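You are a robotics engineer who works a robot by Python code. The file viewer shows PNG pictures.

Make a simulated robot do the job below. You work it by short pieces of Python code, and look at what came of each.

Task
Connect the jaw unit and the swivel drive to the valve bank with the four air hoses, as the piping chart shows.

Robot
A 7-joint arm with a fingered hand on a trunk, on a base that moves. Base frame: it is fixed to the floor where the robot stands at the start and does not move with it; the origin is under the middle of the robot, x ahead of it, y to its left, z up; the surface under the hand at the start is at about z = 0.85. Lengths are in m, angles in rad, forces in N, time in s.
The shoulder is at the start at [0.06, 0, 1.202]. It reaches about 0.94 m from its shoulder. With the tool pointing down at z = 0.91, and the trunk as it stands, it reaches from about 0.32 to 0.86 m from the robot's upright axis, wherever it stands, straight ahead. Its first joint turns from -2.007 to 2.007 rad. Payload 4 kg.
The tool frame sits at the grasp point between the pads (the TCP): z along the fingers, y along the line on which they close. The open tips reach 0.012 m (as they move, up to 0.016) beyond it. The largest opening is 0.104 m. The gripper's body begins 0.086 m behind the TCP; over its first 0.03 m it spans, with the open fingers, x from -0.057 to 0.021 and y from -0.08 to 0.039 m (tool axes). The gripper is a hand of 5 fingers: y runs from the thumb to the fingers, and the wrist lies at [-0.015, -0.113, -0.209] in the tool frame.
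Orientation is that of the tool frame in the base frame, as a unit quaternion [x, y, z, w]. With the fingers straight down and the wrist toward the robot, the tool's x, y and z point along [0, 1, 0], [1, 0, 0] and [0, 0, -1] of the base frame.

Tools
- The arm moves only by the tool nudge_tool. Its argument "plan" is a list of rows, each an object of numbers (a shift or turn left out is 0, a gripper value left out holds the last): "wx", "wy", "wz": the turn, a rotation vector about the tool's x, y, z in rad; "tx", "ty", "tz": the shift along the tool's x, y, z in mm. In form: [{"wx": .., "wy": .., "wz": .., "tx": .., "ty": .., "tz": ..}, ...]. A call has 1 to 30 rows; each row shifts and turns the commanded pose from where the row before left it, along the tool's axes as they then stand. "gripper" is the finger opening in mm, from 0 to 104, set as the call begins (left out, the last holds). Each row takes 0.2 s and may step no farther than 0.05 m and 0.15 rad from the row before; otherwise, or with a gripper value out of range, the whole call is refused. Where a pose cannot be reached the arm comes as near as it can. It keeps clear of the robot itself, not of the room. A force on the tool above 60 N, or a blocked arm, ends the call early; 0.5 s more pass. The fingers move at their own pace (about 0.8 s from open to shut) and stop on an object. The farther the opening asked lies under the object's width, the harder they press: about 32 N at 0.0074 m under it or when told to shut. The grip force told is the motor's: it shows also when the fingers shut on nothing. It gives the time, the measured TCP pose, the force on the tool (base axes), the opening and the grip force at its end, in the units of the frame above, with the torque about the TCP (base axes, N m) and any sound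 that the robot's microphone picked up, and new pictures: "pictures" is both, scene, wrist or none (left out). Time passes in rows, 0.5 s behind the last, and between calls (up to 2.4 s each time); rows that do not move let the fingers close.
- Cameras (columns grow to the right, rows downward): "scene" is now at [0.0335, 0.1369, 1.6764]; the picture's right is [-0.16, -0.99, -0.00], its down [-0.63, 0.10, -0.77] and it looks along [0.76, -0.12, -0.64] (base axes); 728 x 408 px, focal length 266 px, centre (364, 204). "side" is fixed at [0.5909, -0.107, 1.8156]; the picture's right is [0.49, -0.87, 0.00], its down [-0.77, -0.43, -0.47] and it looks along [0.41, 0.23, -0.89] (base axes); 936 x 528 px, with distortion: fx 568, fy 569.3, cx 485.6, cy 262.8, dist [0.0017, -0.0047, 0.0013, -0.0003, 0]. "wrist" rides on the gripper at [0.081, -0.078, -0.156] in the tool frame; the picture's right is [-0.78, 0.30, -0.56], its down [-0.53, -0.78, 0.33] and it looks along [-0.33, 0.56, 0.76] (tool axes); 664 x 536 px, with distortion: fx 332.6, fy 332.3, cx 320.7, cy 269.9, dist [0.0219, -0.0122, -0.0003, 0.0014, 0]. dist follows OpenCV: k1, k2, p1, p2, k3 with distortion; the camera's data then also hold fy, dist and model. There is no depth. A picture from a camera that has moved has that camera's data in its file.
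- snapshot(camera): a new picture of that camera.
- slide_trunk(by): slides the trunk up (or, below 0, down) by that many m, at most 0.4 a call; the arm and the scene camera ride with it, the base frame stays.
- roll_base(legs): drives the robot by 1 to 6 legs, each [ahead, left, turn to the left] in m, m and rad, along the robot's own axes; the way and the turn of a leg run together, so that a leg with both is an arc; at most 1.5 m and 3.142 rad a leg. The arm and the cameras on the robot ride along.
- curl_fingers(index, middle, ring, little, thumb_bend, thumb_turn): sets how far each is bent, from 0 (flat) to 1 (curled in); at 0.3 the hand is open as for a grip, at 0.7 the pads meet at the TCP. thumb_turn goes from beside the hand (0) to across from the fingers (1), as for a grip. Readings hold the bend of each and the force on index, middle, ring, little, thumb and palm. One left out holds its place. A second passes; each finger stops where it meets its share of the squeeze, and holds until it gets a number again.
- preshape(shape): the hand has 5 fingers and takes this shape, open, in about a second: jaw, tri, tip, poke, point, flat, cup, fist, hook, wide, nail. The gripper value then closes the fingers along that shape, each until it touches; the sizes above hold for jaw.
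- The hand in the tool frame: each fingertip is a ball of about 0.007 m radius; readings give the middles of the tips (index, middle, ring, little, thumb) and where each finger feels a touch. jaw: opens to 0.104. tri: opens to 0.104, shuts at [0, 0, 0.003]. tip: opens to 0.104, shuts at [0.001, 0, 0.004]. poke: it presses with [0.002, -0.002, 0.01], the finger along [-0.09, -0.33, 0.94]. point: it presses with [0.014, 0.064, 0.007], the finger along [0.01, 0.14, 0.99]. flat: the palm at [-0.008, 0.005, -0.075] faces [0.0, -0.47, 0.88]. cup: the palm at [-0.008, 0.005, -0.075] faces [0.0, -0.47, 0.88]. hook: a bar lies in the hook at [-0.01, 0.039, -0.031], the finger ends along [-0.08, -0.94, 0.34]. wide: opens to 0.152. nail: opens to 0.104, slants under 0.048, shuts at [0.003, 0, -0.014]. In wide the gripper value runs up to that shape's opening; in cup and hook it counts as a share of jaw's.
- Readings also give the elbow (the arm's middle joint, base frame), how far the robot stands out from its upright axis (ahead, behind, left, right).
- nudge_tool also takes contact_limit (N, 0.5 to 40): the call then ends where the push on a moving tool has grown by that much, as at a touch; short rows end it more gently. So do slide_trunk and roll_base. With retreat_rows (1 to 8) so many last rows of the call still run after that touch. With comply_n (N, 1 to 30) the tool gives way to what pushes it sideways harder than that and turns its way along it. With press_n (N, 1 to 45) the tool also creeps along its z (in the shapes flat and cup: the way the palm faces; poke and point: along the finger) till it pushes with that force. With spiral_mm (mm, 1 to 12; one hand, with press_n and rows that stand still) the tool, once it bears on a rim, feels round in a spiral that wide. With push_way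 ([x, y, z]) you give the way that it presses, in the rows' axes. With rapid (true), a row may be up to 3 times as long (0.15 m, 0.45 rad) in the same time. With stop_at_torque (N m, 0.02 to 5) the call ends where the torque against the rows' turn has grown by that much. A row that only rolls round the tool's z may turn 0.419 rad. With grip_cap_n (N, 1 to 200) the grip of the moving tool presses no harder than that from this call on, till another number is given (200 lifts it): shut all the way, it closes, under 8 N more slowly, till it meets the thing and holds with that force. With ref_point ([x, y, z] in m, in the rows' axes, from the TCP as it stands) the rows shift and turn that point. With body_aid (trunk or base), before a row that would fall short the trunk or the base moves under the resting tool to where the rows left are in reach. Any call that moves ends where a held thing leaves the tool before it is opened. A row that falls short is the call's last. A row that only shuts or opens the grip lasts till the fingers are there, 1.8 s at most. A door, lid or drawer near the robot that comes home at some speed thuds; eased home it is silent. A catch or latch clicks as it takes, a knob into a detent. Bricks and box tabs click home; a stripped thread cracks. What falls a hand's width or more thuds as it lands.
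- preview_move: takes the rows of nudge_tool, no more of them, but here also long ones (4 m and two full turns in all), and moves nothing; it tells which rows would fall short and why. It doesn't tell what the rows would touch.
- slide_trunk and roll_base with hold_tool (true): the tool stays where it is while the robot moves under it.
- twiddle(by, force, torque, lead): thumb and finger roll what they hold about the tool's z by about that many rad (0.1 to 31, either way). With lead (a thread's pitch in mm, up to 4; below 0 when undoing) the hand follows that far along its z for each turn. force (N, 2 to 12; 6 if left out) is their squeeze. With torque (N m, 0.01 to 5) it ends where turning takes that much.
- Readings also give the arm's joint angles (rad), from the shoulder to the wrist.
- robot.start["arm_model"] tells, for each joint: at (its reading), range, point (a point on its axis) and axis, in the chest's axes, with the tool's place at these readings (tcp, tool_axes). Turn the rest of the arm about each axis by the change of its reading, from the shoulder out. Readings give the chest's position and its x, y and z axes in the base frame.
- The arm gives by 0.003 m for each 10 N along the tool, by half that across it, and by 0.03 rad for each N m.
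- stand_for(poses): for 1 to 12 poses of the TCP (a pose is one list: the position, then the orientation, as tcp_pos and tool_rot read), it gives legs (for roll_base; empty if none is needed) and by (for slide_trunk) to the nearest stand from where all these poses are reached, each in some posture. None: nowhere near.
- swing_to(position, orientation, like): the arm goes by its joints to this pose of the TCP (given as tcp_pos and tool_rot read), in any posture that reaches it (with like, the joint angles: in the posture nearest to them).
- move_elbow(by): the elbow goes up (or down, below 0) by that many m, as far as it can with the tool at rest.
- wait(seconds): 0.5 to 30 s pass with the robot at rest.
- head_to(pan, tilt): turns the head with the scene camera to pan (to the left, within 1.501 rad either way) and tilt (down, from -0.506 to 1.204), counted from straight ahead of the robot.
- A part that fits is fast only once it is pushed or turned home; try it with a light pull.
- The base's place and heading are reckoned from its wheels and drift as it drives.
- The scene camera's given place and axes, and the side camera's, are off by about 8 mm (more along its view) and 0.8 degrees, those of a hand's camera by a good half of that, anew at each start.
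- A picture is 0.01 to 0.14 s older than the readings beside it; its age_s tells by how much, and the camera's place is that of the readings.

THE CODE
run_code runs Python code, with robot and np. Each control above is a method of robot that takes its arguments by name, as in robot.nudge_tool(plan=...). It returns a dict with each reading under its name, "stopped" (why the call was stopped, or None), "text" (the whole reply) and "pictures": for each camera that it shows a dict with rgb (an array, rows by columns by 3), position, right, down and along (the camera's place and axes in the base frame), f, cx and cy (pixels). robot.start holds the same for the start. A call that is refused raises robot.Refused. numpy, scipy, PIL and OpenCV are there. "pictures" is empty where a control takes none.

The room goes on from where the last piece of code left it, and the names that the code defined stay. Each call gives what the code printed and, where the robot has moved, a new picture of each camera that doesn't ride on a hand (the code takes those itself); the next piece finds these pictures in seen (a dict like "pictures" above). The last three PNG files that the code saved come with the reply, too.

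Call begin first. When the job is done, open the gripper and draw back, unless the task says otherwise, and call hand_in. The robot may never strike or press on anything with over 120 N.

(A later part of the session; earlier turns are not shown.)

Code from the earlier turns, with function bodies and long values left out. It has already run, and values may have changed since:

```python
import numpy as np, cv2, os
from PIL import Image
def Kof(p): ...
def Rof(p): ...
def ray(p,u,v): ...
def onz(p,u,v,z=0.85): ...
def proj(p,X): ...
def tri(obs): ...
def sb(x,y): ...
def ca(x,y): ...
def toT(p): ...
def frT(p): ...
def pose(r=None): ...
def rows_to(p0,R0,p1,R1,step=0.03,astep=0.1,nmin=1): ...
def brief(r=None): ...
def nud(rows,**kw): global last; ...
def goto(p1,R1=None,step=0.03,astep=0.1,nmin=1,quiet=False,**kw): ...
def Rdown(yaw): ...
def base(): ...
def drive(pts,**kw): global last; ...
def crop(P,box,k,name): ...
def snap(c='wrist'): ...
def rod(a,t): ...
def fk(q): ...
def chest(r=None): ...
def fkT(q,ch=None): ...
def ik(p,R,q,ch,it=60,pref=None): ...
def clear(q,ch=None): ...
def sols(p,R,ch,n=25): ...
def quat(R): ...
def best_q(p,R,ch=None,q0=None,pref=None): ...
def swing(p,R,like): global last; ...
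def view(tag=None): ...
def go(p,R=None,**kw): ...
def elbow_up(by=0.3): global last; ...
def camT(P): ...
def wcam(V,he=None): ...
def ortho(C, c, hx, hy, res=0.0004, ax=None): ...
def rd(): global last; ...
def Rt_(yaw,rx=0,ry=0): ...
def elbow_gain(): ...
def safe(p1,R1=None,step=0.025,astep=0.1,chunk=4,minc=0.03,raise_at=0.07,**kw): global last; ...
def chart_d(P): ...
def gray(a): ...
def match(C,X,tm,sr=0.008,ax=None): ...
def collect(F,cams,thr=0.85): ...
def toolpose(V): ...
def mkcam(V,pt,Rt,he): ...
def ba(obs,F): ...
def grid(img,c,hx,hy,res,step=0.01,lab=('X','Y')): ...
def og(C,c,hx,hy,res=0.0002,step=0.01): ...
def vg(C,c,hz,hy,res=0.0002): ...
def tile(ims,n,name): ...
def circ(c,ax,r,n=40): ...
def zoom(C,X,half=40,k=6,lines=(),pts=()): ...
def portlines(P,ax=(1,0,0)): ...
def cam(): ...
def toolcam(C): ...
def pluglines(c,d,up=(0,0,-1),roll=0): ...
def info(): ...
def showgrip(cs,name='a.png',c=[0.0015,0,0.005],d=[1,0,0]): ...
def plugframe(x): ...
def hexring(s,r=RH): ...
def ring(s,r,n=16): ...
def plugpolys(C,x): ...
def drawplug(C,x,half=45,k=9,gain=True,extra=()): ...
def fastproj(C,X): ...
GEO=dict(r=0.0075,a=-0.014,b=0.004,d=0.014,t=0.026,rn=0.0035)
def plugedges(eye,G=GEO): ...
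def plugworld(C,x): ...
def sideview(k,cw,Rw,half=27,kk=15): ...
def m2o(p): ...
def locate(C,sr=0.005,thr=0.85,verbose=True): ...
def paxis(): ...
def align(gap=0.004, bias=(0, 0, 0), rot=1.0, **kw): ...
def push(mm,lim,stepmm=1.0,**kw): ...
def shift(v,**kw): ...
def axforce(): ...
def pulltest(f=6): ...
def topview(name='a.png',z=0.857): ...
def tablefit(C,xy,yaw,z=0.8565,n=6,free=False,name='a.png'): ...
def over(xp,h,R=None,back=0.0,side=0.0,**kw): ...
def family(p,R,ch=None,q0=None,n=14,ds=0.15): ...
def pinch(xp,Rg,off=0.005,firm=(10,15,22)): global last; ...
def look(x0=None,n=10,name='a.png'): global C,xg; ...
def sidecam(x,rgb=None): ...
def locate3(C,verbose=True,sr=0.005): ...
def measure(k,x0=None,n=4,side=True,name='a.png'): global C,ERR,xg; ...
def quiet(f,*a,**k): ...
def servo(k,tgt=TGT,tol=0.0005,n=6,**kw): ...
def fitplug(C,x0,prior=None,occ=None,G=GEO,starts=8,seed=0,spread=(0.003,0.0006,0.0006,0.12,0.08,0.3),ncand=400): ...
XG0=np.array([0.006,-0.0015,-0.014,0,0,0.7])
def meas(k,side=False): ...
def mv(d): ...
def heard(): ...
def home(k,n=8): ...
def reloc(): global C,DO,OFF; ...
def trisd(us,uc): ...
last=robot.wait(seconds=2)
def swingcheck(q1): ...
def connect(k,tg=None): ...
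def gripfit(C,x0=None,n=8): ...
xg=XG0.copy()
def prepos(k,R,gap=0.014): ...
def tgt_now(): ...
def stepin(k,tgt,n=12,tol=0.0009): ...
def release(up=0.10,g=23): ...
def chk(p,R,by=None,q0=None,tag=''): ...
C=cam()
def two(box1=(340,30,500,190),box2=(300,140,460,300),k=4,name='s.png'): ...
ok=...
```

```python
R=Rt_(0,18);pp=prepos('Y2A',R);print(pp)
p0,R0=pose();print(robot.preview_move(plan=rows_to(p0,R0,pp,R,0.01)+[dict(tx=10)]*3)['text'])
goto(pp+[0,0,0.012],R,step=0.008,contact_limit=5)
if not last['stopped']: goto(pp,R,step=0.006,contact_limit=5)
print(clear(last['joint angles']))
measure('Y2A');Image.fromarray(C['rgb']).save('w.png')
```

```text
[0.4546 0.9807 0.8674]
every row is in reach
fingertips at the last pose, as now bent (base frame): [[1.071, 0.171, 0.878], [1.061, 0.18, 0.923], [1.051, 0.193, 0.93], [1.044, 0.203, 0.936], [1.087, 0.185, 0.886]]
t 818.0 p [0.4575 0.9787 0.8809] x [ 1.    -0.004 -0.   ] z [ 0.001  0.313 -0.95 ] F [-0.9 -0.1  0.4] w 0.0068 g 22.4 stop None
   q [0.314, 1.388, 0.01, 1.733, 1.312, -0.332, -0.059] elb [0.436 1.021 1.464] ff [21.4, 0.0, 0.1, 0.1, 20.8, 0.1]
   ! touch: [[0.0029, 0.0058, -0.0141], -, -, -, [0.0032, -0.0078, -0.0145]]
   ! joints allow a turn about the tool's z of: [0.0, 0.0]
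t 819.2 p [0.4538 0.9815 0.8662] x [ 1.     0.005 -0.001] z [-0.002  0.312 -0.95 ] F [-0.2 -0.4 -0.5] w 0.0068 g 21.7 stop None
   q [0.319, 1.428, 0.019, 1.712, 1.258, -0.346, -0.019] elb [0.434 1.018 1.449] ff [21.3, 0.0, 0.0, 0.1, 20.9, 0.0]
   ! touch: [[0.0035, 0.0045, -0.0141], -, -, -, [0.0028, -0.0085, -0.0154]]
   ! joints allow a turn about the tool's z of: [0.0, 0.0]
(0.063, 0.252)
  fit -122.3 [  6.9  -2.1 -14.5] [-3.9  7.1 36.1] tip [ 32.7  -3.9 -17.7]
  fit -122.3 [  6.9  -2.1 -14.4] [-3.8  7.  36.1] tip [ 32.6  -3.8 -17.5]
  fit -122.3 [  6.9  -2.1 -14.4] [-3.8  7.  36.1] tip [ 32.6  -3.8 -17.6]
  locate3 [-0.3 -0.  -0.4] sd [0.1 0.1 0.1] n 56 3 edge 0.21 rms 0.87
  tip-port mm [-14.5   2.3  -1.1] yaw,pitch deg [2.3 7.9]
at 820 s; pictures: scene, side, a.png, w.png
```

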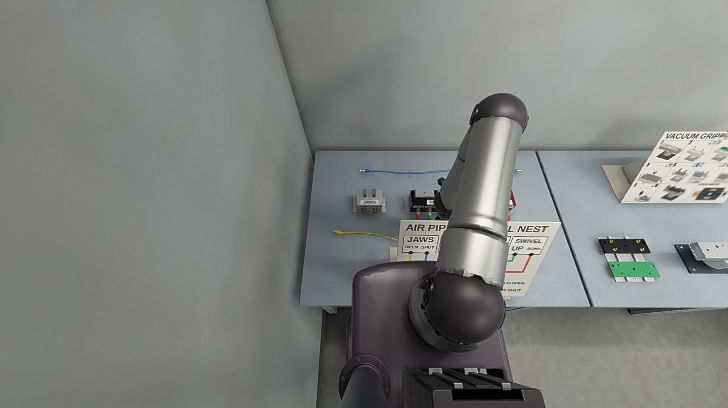

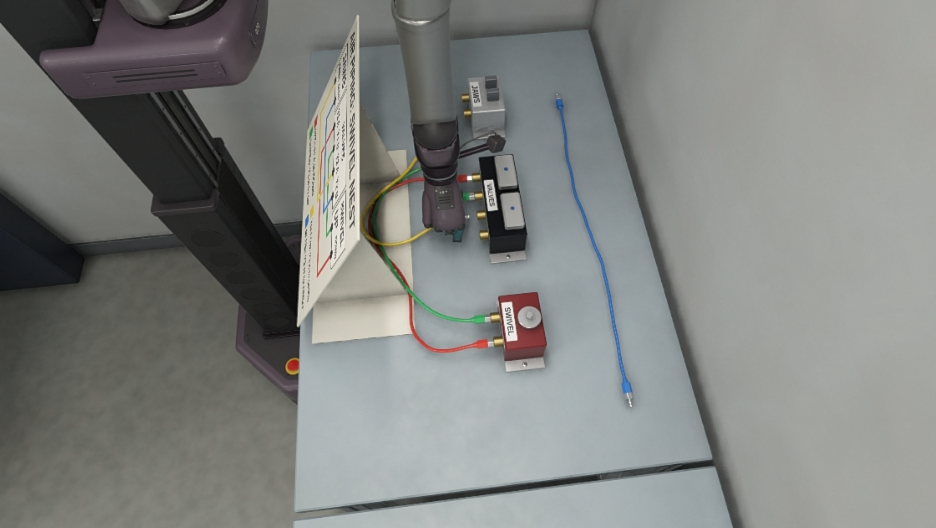

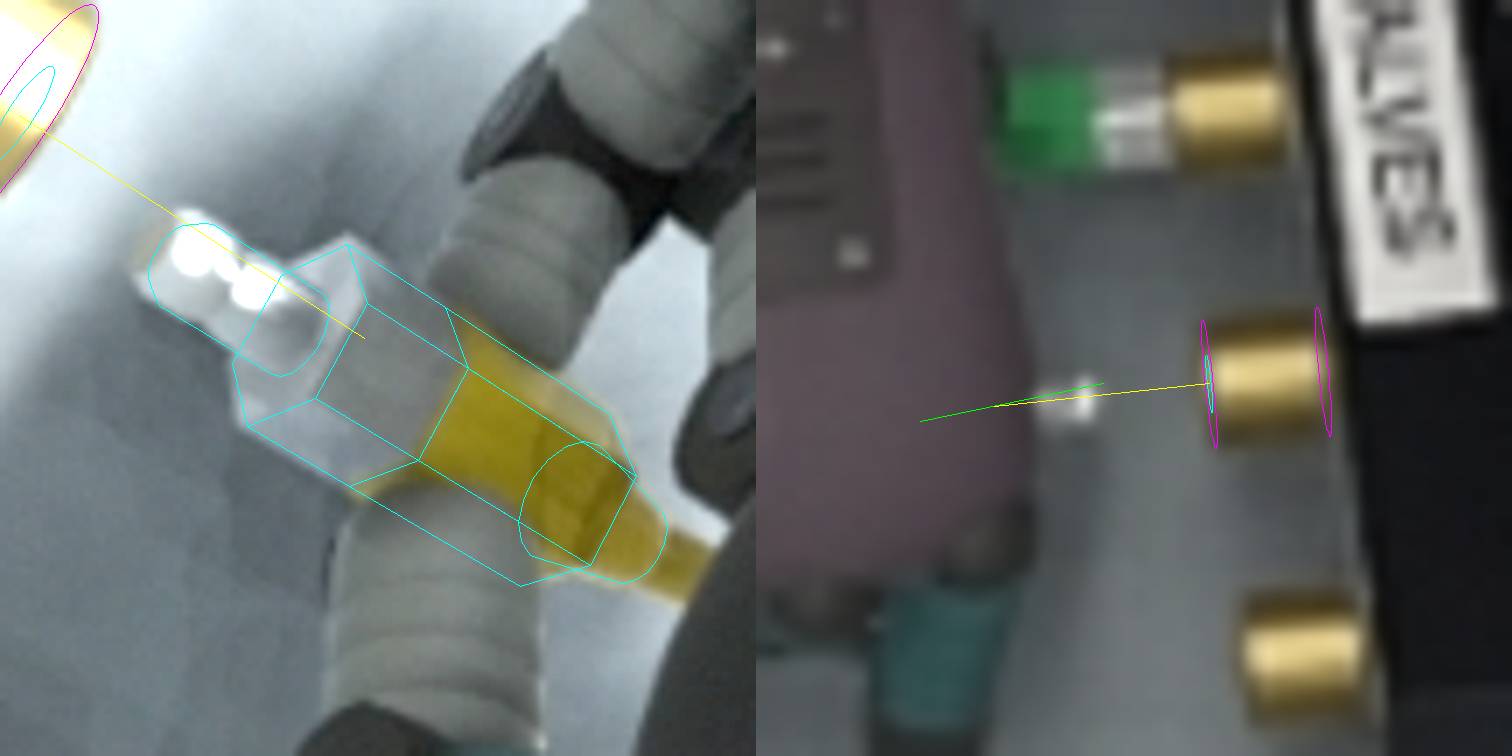

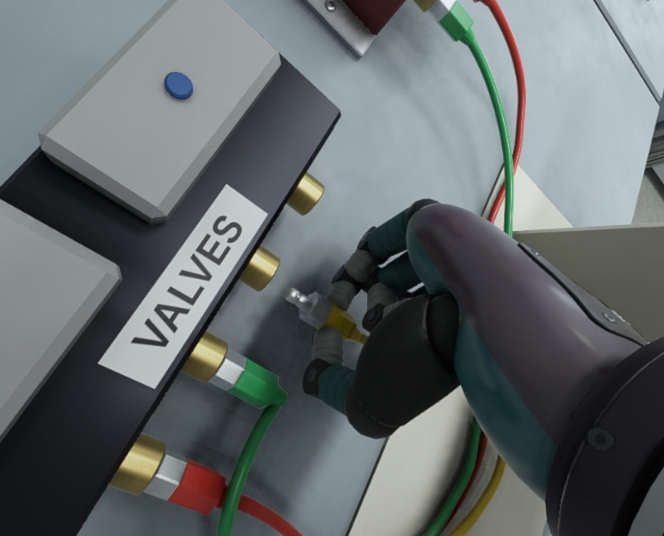

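```python
r=connect('Y2A',(0.0006,0.0019));print(r)
Image.fromarray(C['rgb']).save('w.png')
```

```text
t 820.9 p [0.4611 0.9825 0.8742] x [ 0.99  -0.032 -0.135] z [-0.118  0.308 -0.944] F [-0.8  0.2  0.1] w 0.0068 g 21.9 stop None
   q [0.337, 1.419, 0.075, 1.611, 1.855, -0.452, -0.63] elb [0.431 1.012 1.455] ff [21.3, 0.0, 0.0, 0.0, 20.5, 0.0]
   ! touch: [[0.0032, 0.0053, -0.0137], -, -, -, [0.0032, -0.0076, -0.0146]]
   ! joints allow a turn about the tool's z of: [5.061, -0.175]
  m [-4.9 -0.3  2.9] [-0.2 -0.3] F [0.1 0.1 0. ] tcp [0.4612 0.9827 0.8745] g [  7.2  -2.2 -14.8] [-3.  7. 36.] -128.0  [-0.1  1.6  0.2] 
  m [-2.7  0.7  1.7] [-0.2 -0.3] F [-0.  -0.1  0.1] tcp [0.464  0.9825 0.8723] g [  7.4  -2.4 -15.2] [-3.  7. 36.] -125.0  [ 0.8  0.5 -0.5] 
  m [1.2 0.5 1.5] [ 0.8 -0.1] F [-1.4  0.5  0.1] tcp [0.4681 0.9816 0.8724] g [  7.   -2.3 -14.8] [-4.  6. 36.] -111.2  [ 0.6  0.4 -0.4] 
t 827.6 p [0.4739 0.9803 0.8724] x [ 0.99  -0.032 -0.134] z [-0.117  0.311 -0.943] F [-2.4 -0.   0.6] w 0.0068 g 21.8 stop stopped in row 8: the force on the tool changed by as much as was asked; the commanded pose now lies on the row's line, as far along as the tool got
   q [0.353, 1.433, 0.105, 1.569, 1.878, -0.487, -0.674] elb [0.428 1.007 1.453] ff [22.3, 0.0, 0.0, 0.0, 20.8, 0.1]
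   ! touch: [[0.0037, 0.0046, -0.0138], -, -, -, [0.0019, -0.008, -0.0157]]
   ! joints allow a turn about the tool's z of: [5.061, -0.175]
   ! stopped in row 8: the force on the tool changed by as much as was asked; the commanded pose now lies on the row's line, as far along as the tool got
  m [ 0.   2.8 12.2] [ 5.1 23.8] F [-1.4 -1.   0.1] tcp [0.4728 0.9816 0.8733] g [  3.   -1.4 -14.1] [-18.  28.  31.] -102.9  [-0.2 -0.5  0.2] 
stuck early
at 829 s; pictures: scene, side, a.png, w.png
```

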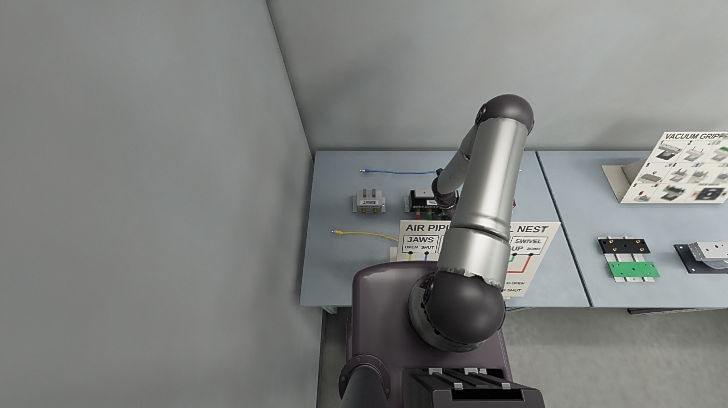

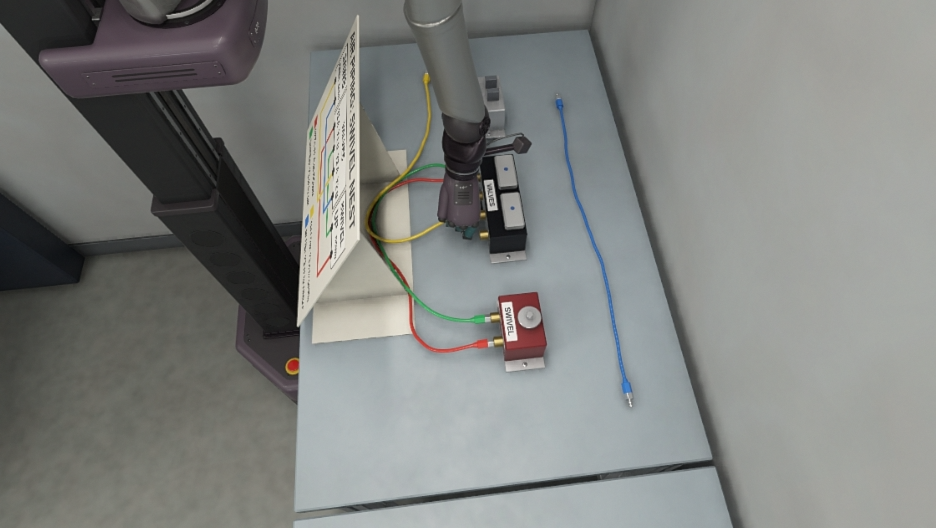

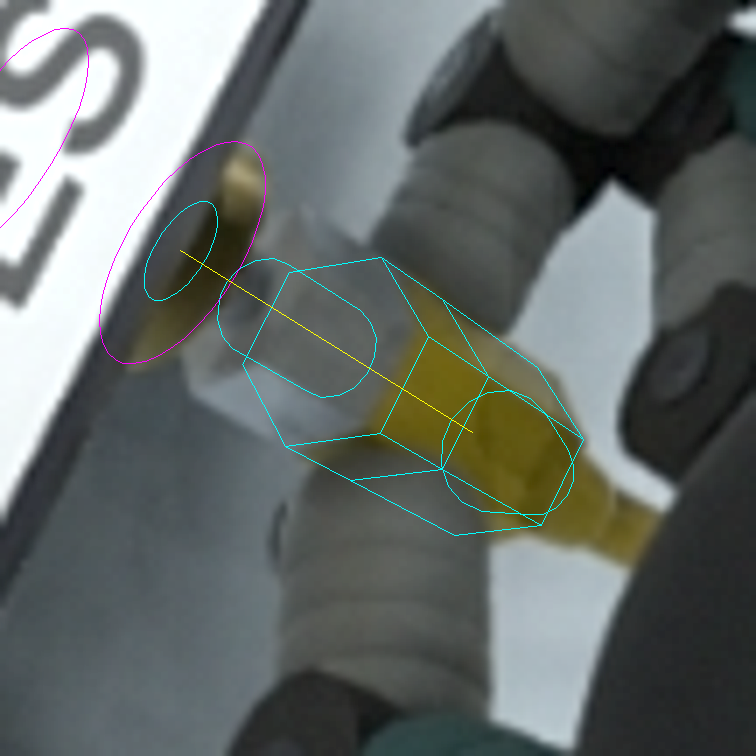

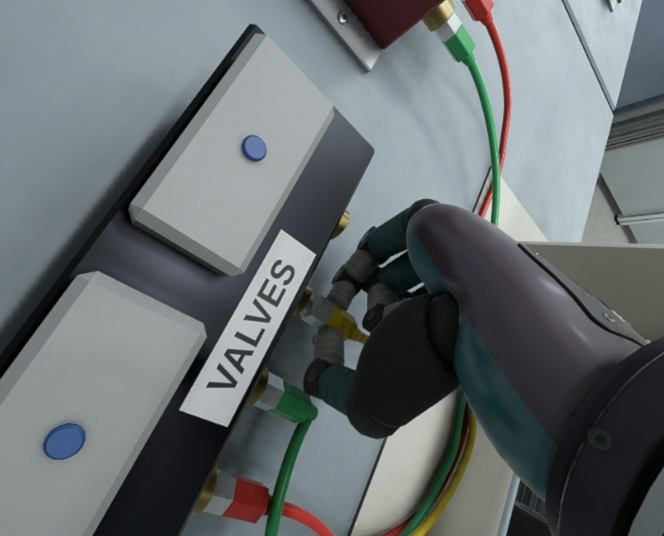

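```python
def gripfit(C,x0=None,n=8,tight=True):
    T=toolcam(C);ft=np.array(last['fingertips']);mid=(ft[0]+ft[4])/2+[0,0.0,0.0003]
    th=proj(T,ft[4])[0];kn=proj(T,ft[4]+[0,-0.02,-0.012])[0]
    if x0 is None:x0=XG0
    x0=np.array(x0);tight=tight and x0 is not XG0 and not np.allclose(x0,XG0)
    def occ(uv):
        d=kn-th;t=np.clip((uv-th)@d/(d@d),0,1);return (np.linalg.norm(uv-th-t[:,None]*d,axis=1)<17.5)|(uv[:,0]+0.45*(uv[:,1]-345)>361)
    def prior(x):
        c,R=plugframe(x);e=(mid-c)@R;v=0.5*((e[1]**2+e[2]**2)/0.0008**2+(max(0,abs(e[0]+0.002)-0.003)/0.0006)**2)
        if tight:v+=0.5*(((x[3:5]-x0[3:5])/0.05)**2).sum()+0.5*((x[0]-x0[0])/0.001)**2
        return v
    out=fitplug(T,x0,prior,occ,starts=n)
    for f,x in out[:3]:
        c,R=plugframe(x);print('  fit %.1f'%f,(c*1000).round(1),np.degrees(x[3:]).round(1),'tip',((c+R[:,0]*GEO['t'])*1000).round(1))
    return out[0][1]
xg=np.r_[0.007,-0.0023,-0.0148,np.radians([-3.5,6.5,36])]
meas('Y2A');raw,ov,o=drawplug(toolcam(C),xg,k=7);tile([raw,ov],2,'a.png')
```

```text
m [6.3 0.2 2. ] [-1.   0.8] F [-1.3 -1.1 -0.1] tcp [0.4728 0.9817 0.8733] g [  6.8  -1.8 -14.9] [-3.  8. 34.] -93.7  [-0.2 -0.4  0.2]
at 830 s; pictures: scene, side, a.png
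```

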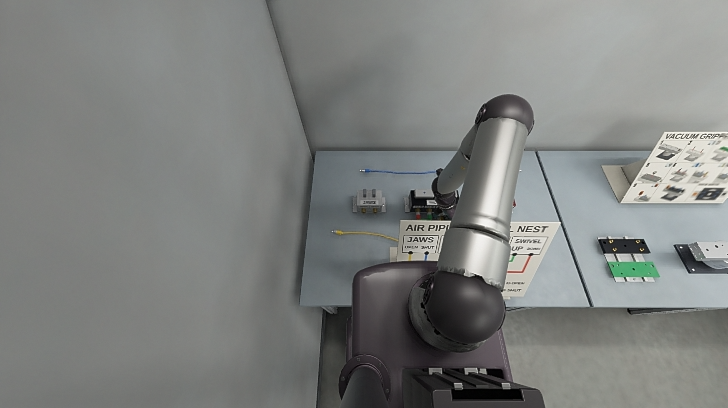

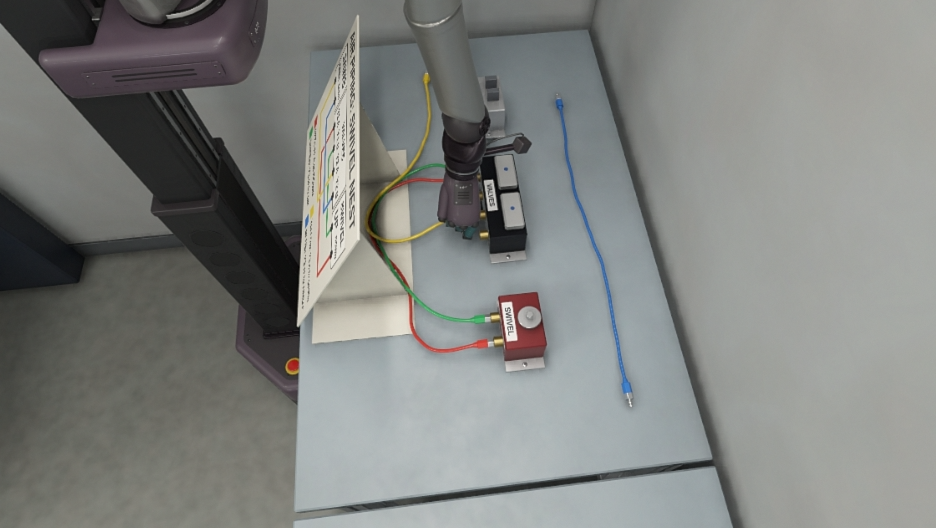

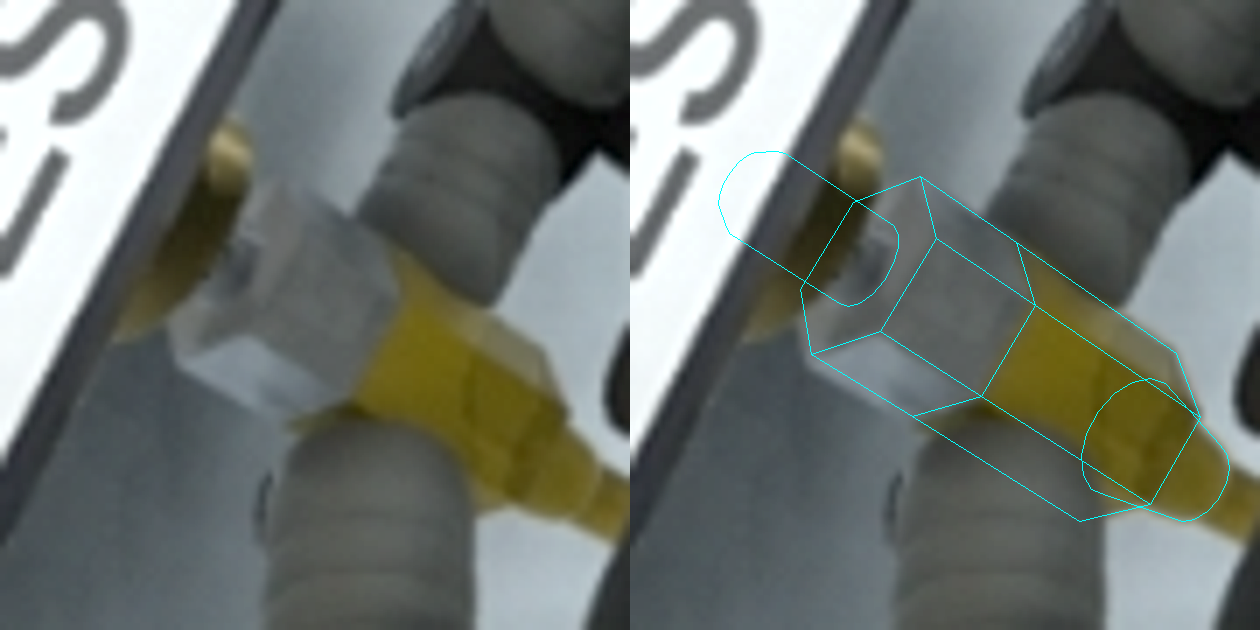

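```python
s=home('Y2A');print('snap',s)
if s:
    pulltest();meas('Y2A')
raw,ov,o=drawplug(toolcam(C),xg,k=7);tile([raw,ov],2,'a.png');Image.fromarray(C['rgb']).save('w.png')
```

```text
m [6.2 0.4 2. ] [-0.5  0.7] F [-1.6 -0.6 -0.2] tcp [0.4726 0.9817 0.8731] g [  6.7  -1.8 -15. ] [-3.  8. 34.] -91.1  [-0.2 -0.5  0.2] 
  push [-7.9 -1.5 -0.8] [] None 0.0065
  m [7.1 0.9 2.6] [1.8 1.4] F [-8.9 -1.3 -0.5] tcp [0.4743 0.9814 0.8722] g [  6.3  -2.  -15.5] [-6.  8. 36.] -85.1  [ 0.2 -0.2 -0.4] 
  push [-14.1  -1.6  -1.3] [] None 0.0062
  m [8.2 1.  3.3] [1.7 0.8] F [-13.5  -2.3  -1.1] tcp [0.4753 0.9816 0.873 ] g [  6.   -1.8 -15.5] [-6.  7. 36.] -91.7  [-0.2 -0.3 -0.7] 
  push [-15.5  -1.2  -1.1] ['heard: snap'] None 0.0062
  m [12.1  1.7  2.7] [2.2 3.1] F [-14.8  -1.5  -1.2] tcp [0.4808 0.9824 0.8721] g [  5.5  -1.4 -14.7] [-7.  9. 36.] -99.4  [ 0.7 -0.  -0.6] 
snap True
   ax -15.0 [0.4805 0.9831 0.8719]
   ax -6.4 [0.4791 0.982  0.8725]
   ax 1.0 [0.4781 0.9822 0.8741]
   ax 3.0 [0.4776 0.9825 0.8734]
   ax 5.4 [0.4773 0.9826 0.8735]
  m [11.7  0.7  2.1] [-1.1  0.6] F [ 5.2 -1.7 -2.6] tcp [0.4773 0.9832 0.8732] g [  8.   -1.1 -14.4] [-3.  8. 35.] -87.1  [ 0.  -0.1 -0.7]
at 844 s; pictures: scene, side, a.png, w.png
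```

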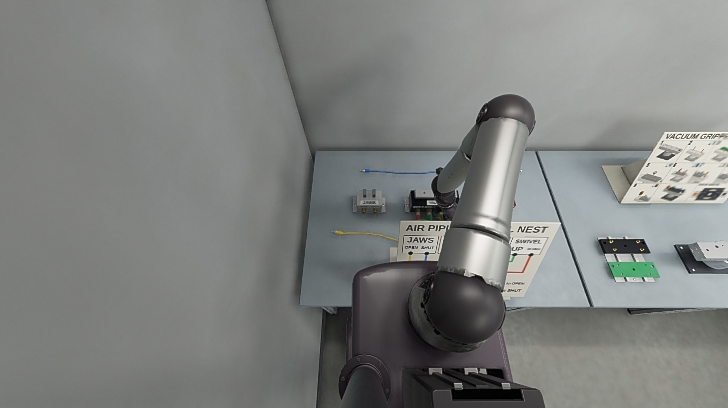

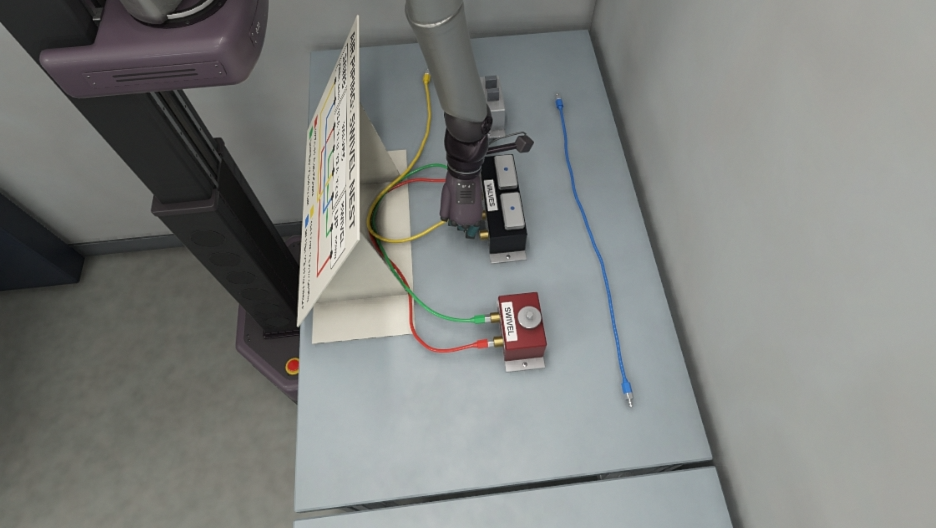

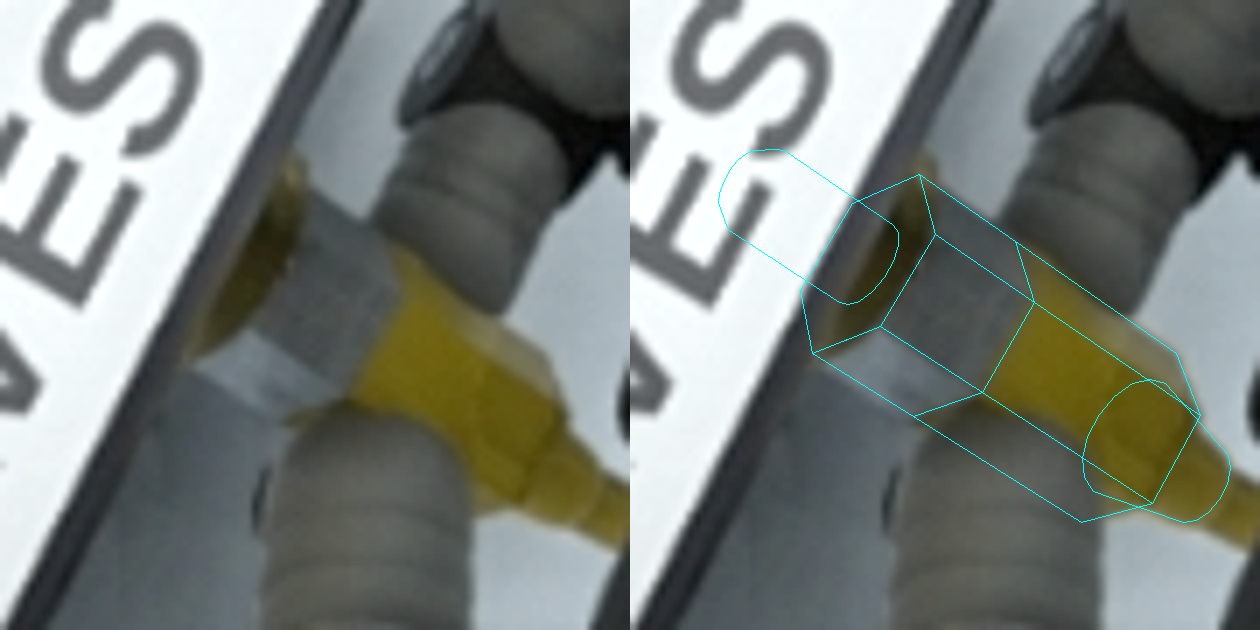

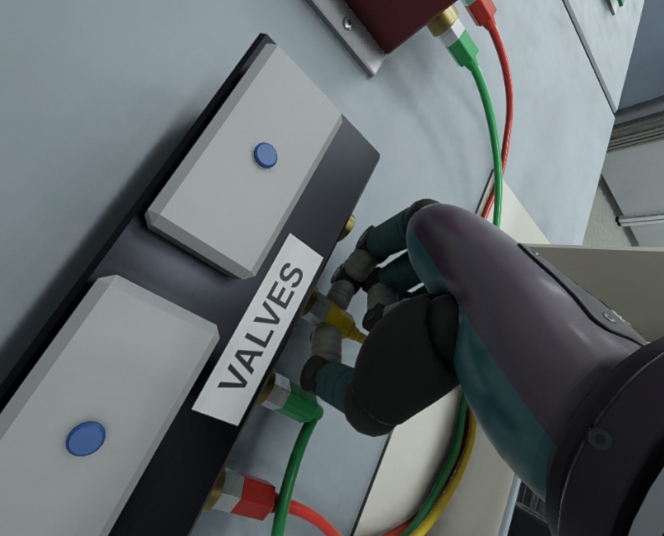

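```python
print(release(0.13))
ok=safe([0.50,1.08,1.04],Rt_(15,5),chunk=3)
topview('top.png')
```

```text
t 846.8 p [0.478  0.9834 0.8741] x [ 0.991 -0.035 -0.131] z [-0.114  0.308 -0.944] F [ 0.7 -0.   0.3] w 0.023 g 0.2 stop None
   q [0.36, 1.428, 0.122, 1.562, 1.885, -0.506, -0.688] elb [0.43  1.003 1.452] ff [0.0, 0.1, 0.1, 0.0, 0.0, 0.0]
   ! mean force: [-0.08, -0.63, -0.31]
   ! joints allow a turn about the tool's z of: [5.061, -0.175]
t 850.4 p [0.4797 0.972  1.0051] x [ 0.991 -0.035 -0.131] z [-0.114  0.308 -0.944] F [-0.   0.6 -0.6] w 0.0229 g 0.0 stop None
   q [0.476, 1.079, 0.237, 1.794, 1.995, -0.632, -0.864] elb [0.378 0.986 1.57 ] ff [0.1, 0.1, 0.0, 0.0, 0.0, 0.0]
   ! joints allow a turn about the tool's z of: [4.887, -0.349]
   clear [(0.111, 0.201), (0.12, 0.199)]
True
t 852.9 p [0.5007 1.0783 1.0421] x [0.965 0.262 0.003] z [-0.02   0.086 -0.996] F [-0.2 -0.6 -0.2] w 0.0233 g 0.0 stop None
   q [0.007, 0.963, 0.129, 1.991, 1.637, -0.651, -0.34] elb [0.395 1.122 1.603] ff [0.0, 0.0, 0.1, 0.0, 0.0, 0.0]
   ! joints allow a turn about the tool's z of: [4.887, -1.745]
   clear [(0.109, 0.212), (0.097, 0.229)]
at 853 s; pictures: scene, side, top.png
```

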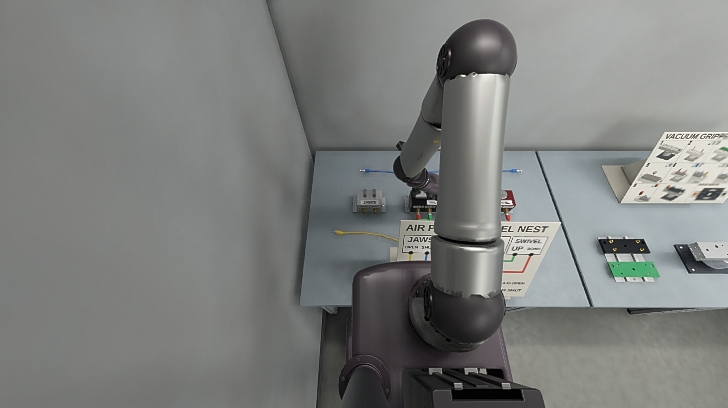

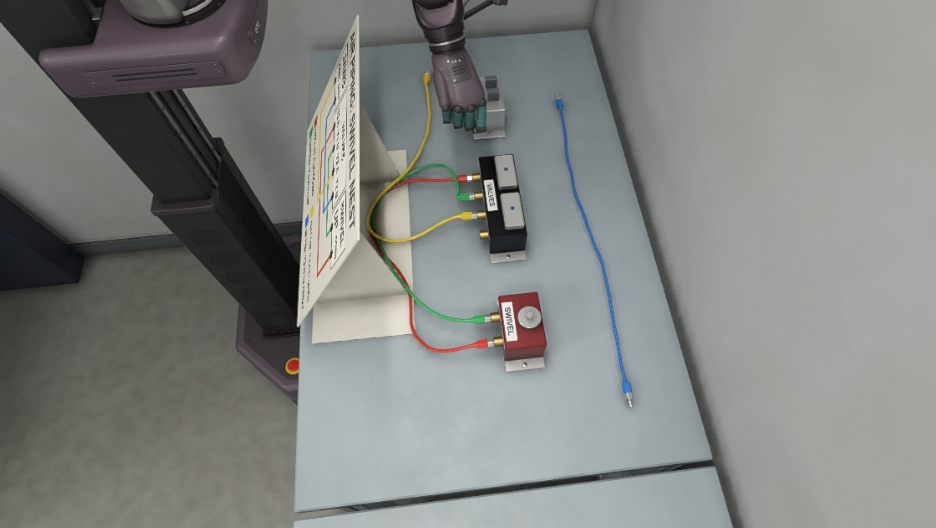

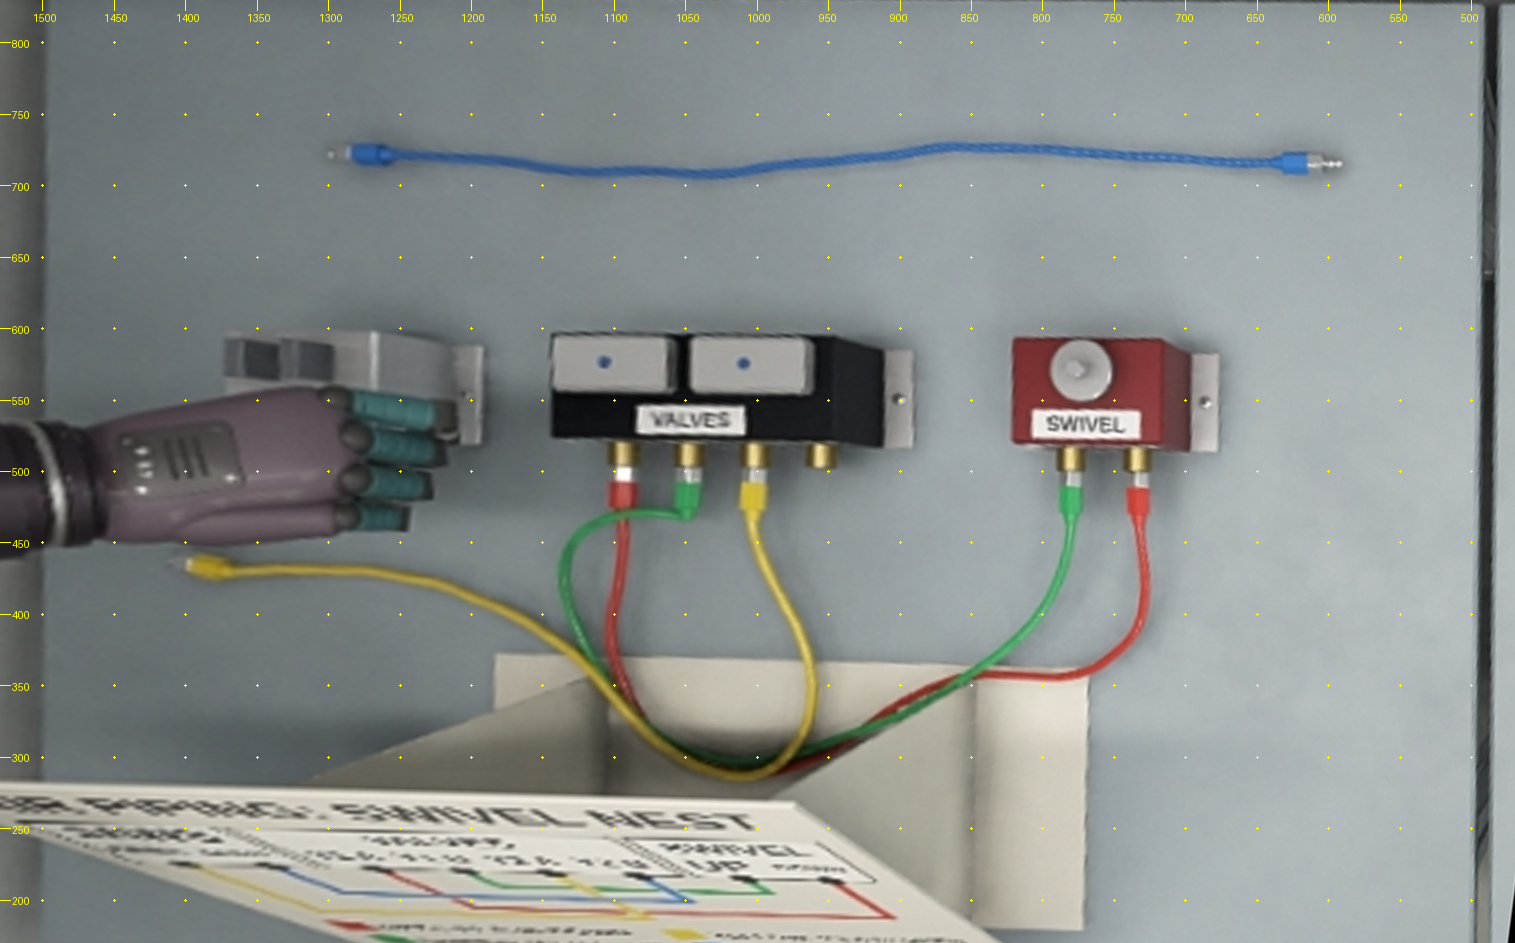

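```python
ok=safe([0.48,1.28,1.04],Rdown(50),chunk=3,minc=0.035)
if ok: ok=safe([0.435,1.375,0.95],Rdown(85),chunk=3,minc=0.035)
C=cam();Image.fromarray(og(C,[0.433,1.383,0.857],0.04,0.05)).save('o.png')
xp=tablefit(C,(0.433,1.386),85)
```

```text
t 856.8 p [0.4763 1.2827 1.0388] x [ 0.64   0.768 -0.002] z [-0.001 -0.002 -1.   ] F [-0.1 -0.8  0.3] w 0.0233 g 0.0 stop None
   q [-0.421, 1.018, 0.271, 2.0, 1.44, -0.84, -0.276] elb [0.38  1.247 1.589] ff [0.0, 0.0, 0.1, 0.0, 0.0, 0.0]
   ! joints allow a turn about the tool's z of: [4.887, -1.92]
   clear [(0.078, 0.259), (0.085, 0.204), (0.117, 0.125)]
t 860.4 p [0.4371 1.3757 0.9479] x [ 0.085  0.996 -0.002] z [ 0.001 -0.003 -1.   ] F [0.4 0.6 1. ] w 0.0233 g 0.1 stop None
   q [-0.604, 1.295, 0.239, 1.909, 0.881, -0.855, -0.173] elb [0.385 1.319 1.499] ff [0.0, 0.1, 0.0, 0.0, 0.0, 0.0]
   ! joints allow a turn about the tool's z of: [5.236, -1.571]
   clear [(0.123, 0.1), (0.129, 0.079), (0.135, 0.06)]
  tablefit [-127, -126, -126, -126, -126, -126, -92] [0.4332 1.3863 0.8566] [76.9 -1.8 13. ]
at 861 s; pictures: scene, side, o.png, a.png
```

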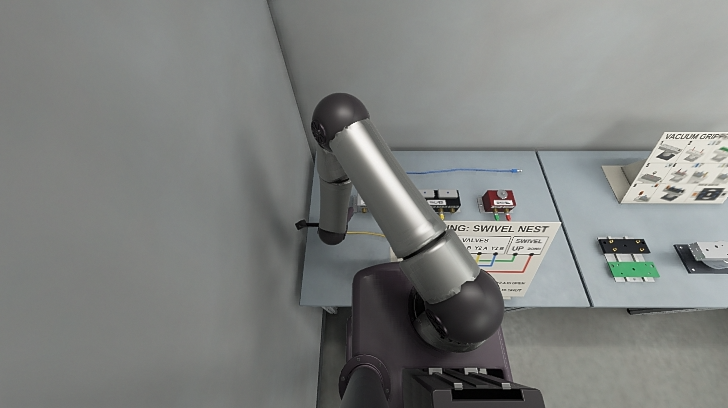

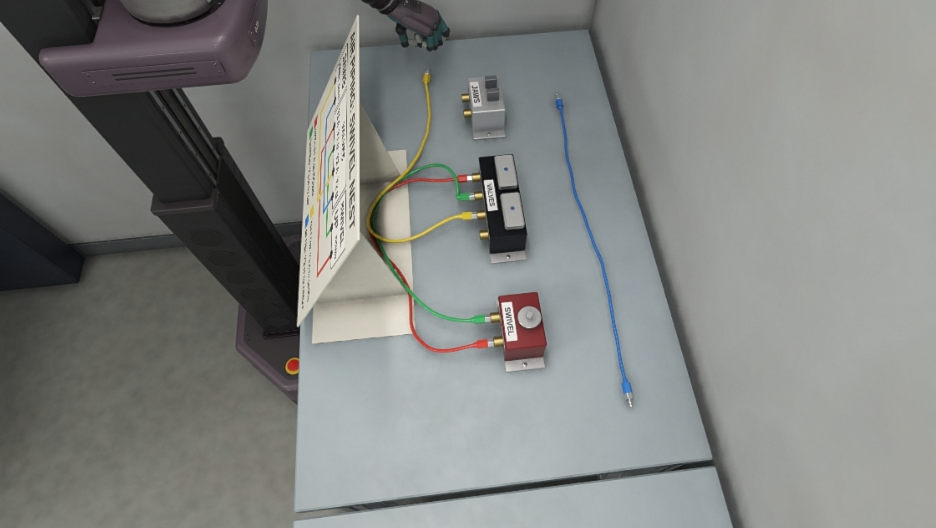

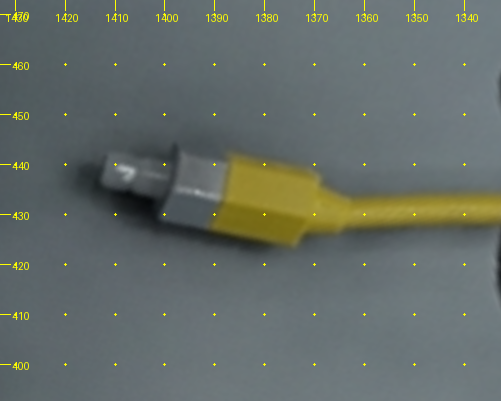

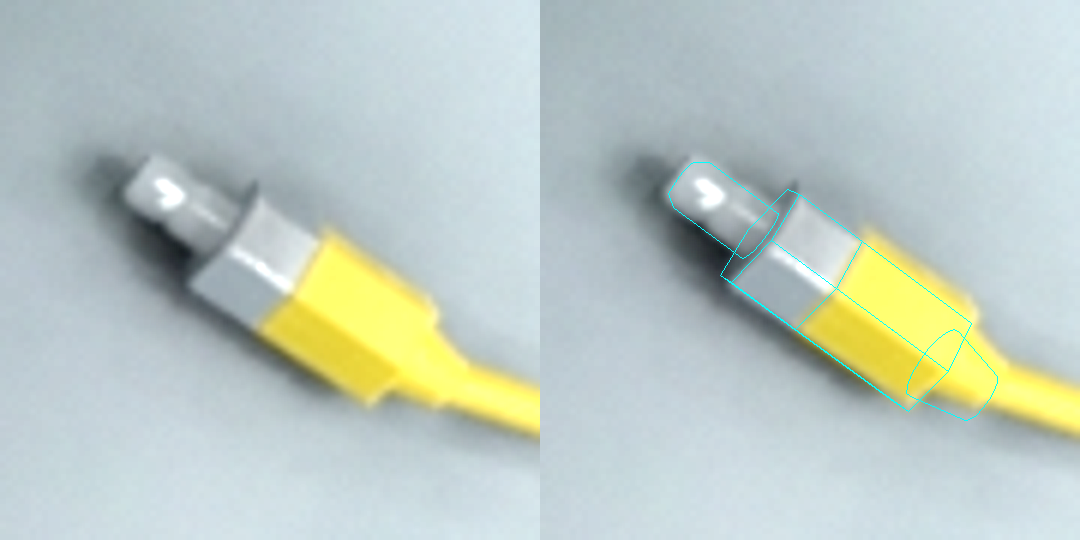

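```python
Rg=Rdown(np.degrees(xp[3])+1)
goto(xp[:3]-Rg@[0.005,0,-0.0135]+[0,0,0.02],Rg,step=0.015,gripper=26,contact_limit=6)
print(clear(last['joint angles']))
if not last['stopped']:
    C=cam();xp2=tablefit(C,xp[:2],np.degrees(xp[3]),name='t.png')
    if np.linalg.norm(xp2[:2]-xp[:2])<0.003:
        xp=xp2;Rg=Rdown(np.degrees(xp[3]));ok=pinch(xp,Rg);print(ok);look(XG0)
```

```text
t 864.8 p [0.4312 1.3829 0.865 ] x [ 0.208  0.978 -0.005] z [-0.004 -0.005 -1.   ] F [-1.4  0.1 -0.8] w 0.0255 g 0.0 stop None
   q [-0.646, 1.539, 0.244, 1.676, 0.965, -0.88, -0.138] elb [0.387 1.339 1.413] ff [0.1, 0.0, 0.1, 0.1, 0.0, 0.0]
   ! joints allow a turn about the tool's z of: [5.061, -6.283]
(0.143, 0.045)
  tablefit [-146, -135, -135, -135, -135, -135, -135] [0.4344 1.3876 0.8566] [79.  -1.6  2.4]
t 868.3 p [0.4336 1.3815 0.8423] x [0.19  0.982 0.005] z [ 0.006  0.004 -1.   ] F [-0.2  1.1  2. ] w 0.0259 g 0.0 stop None
   q [-0.651, 1.6, 0.23, 1.62, 0.922, -0.878, -0.117] elb [0.385 1.34  1.393] ff [2.7, 0.0, 0.0, 0.1, 0.2, 0.1]
   ! mean force: [-0.03, -0.21, 1.34]
   ! touch: [[0.0059, 0.0151, -0.0071], -, -, -, -]
   ! joints allow a turn about the tool's z of: [5.061, -6.283]
   tips [[0.0022, 0.0195, -0.0136], [-0.0091, -0.0042, -0.0488], [0.0017, -0.0214, -0.0148]] touch [[0.0059, 0.0151, -0.0071], None, None, None, None]
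t 870.0 p [0.434  1.3811 0.842 ] x [0.19  0.982 0.005] z [ 0.008  0.003 -1.   ] F [-0.1 -0.9  4.5] w 0.0118 g 4.9 stop None
   q [-0.651, 1.602, 0.23, 1.618, 0.92, -0.878, -0.117] elb [0.385 1.34  1.393] ff [8.0, 0.1, 0.1, 0.0, 5.3, 0.0]
   ! mean force: [0.12, -0.51, 2.93]
   ! touch: [[0.0045, 0.0107, -0.013], -, -, -, [0.0032, -0.0091, -0.0137]]
   ! joints allow a turn about the tool's z of: [5.061, -6.283]
   tips [[0.0045, 0.0119, -0.0142], [-0.0088, -0.0036, -0.0543], [0.0029, -0.0137, -0.0151]] touch [[0.0045, 0.0107, -0.013], None, None, None, [0.0032, -0.0091, -0.0137]]
t 874.4 p [0.4332 1.3813 0.858 ] x [0.19  0.982 0.005] z [ 0.006  0.004 -1.   ] F [ 0.2 -0.2 -0.5] w 0.0072 g 22.3 stop None
   q [-0.646, 1.559, 0.234, 1.663, 0.927, -0.88, -0.119] elb [0.386 1.338 1.408] ff [18.9, 0.1, 0.0, 0.0, 19.0, 0.0]
   ! mean force: [-0.1, -0.11, -0.2]
   ! touch: [[0.0029, 0.0058, -0.0139], -, -, -, [0.0026, -0.0091, -0.0144]]
   ! joints allow a turn about the tool's z of: [5.061, -6.283]
   tips [[0.0038, 0.0102, -0.0136], [-0.0088, -0.0023, -0.0582], [0.0031, -0.0127, -0.0142]] touch [[0.0029, 0.0058, -0.0139], None, None, None, [0.0026, -0.0091, -0.0144]]
True
  fit -131.7 [  5.4  -2.  -13.4] [-5.9  5.8 47.7] tip [ 31.1  -4.7 -16. ]
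  fit -131.7 [  5.4  -2.  -13.4] [-5.9  5.8 47.8] tip [ 31.1  -4.7 -16. ]
  fit -131.7 [  5.5  -2.1 -13.5] [-5.9  5.8 47.7] tip [ 31.2  -4.8 -16.2]
at 875 s; pictures: scene, side, t.png, a.png
```

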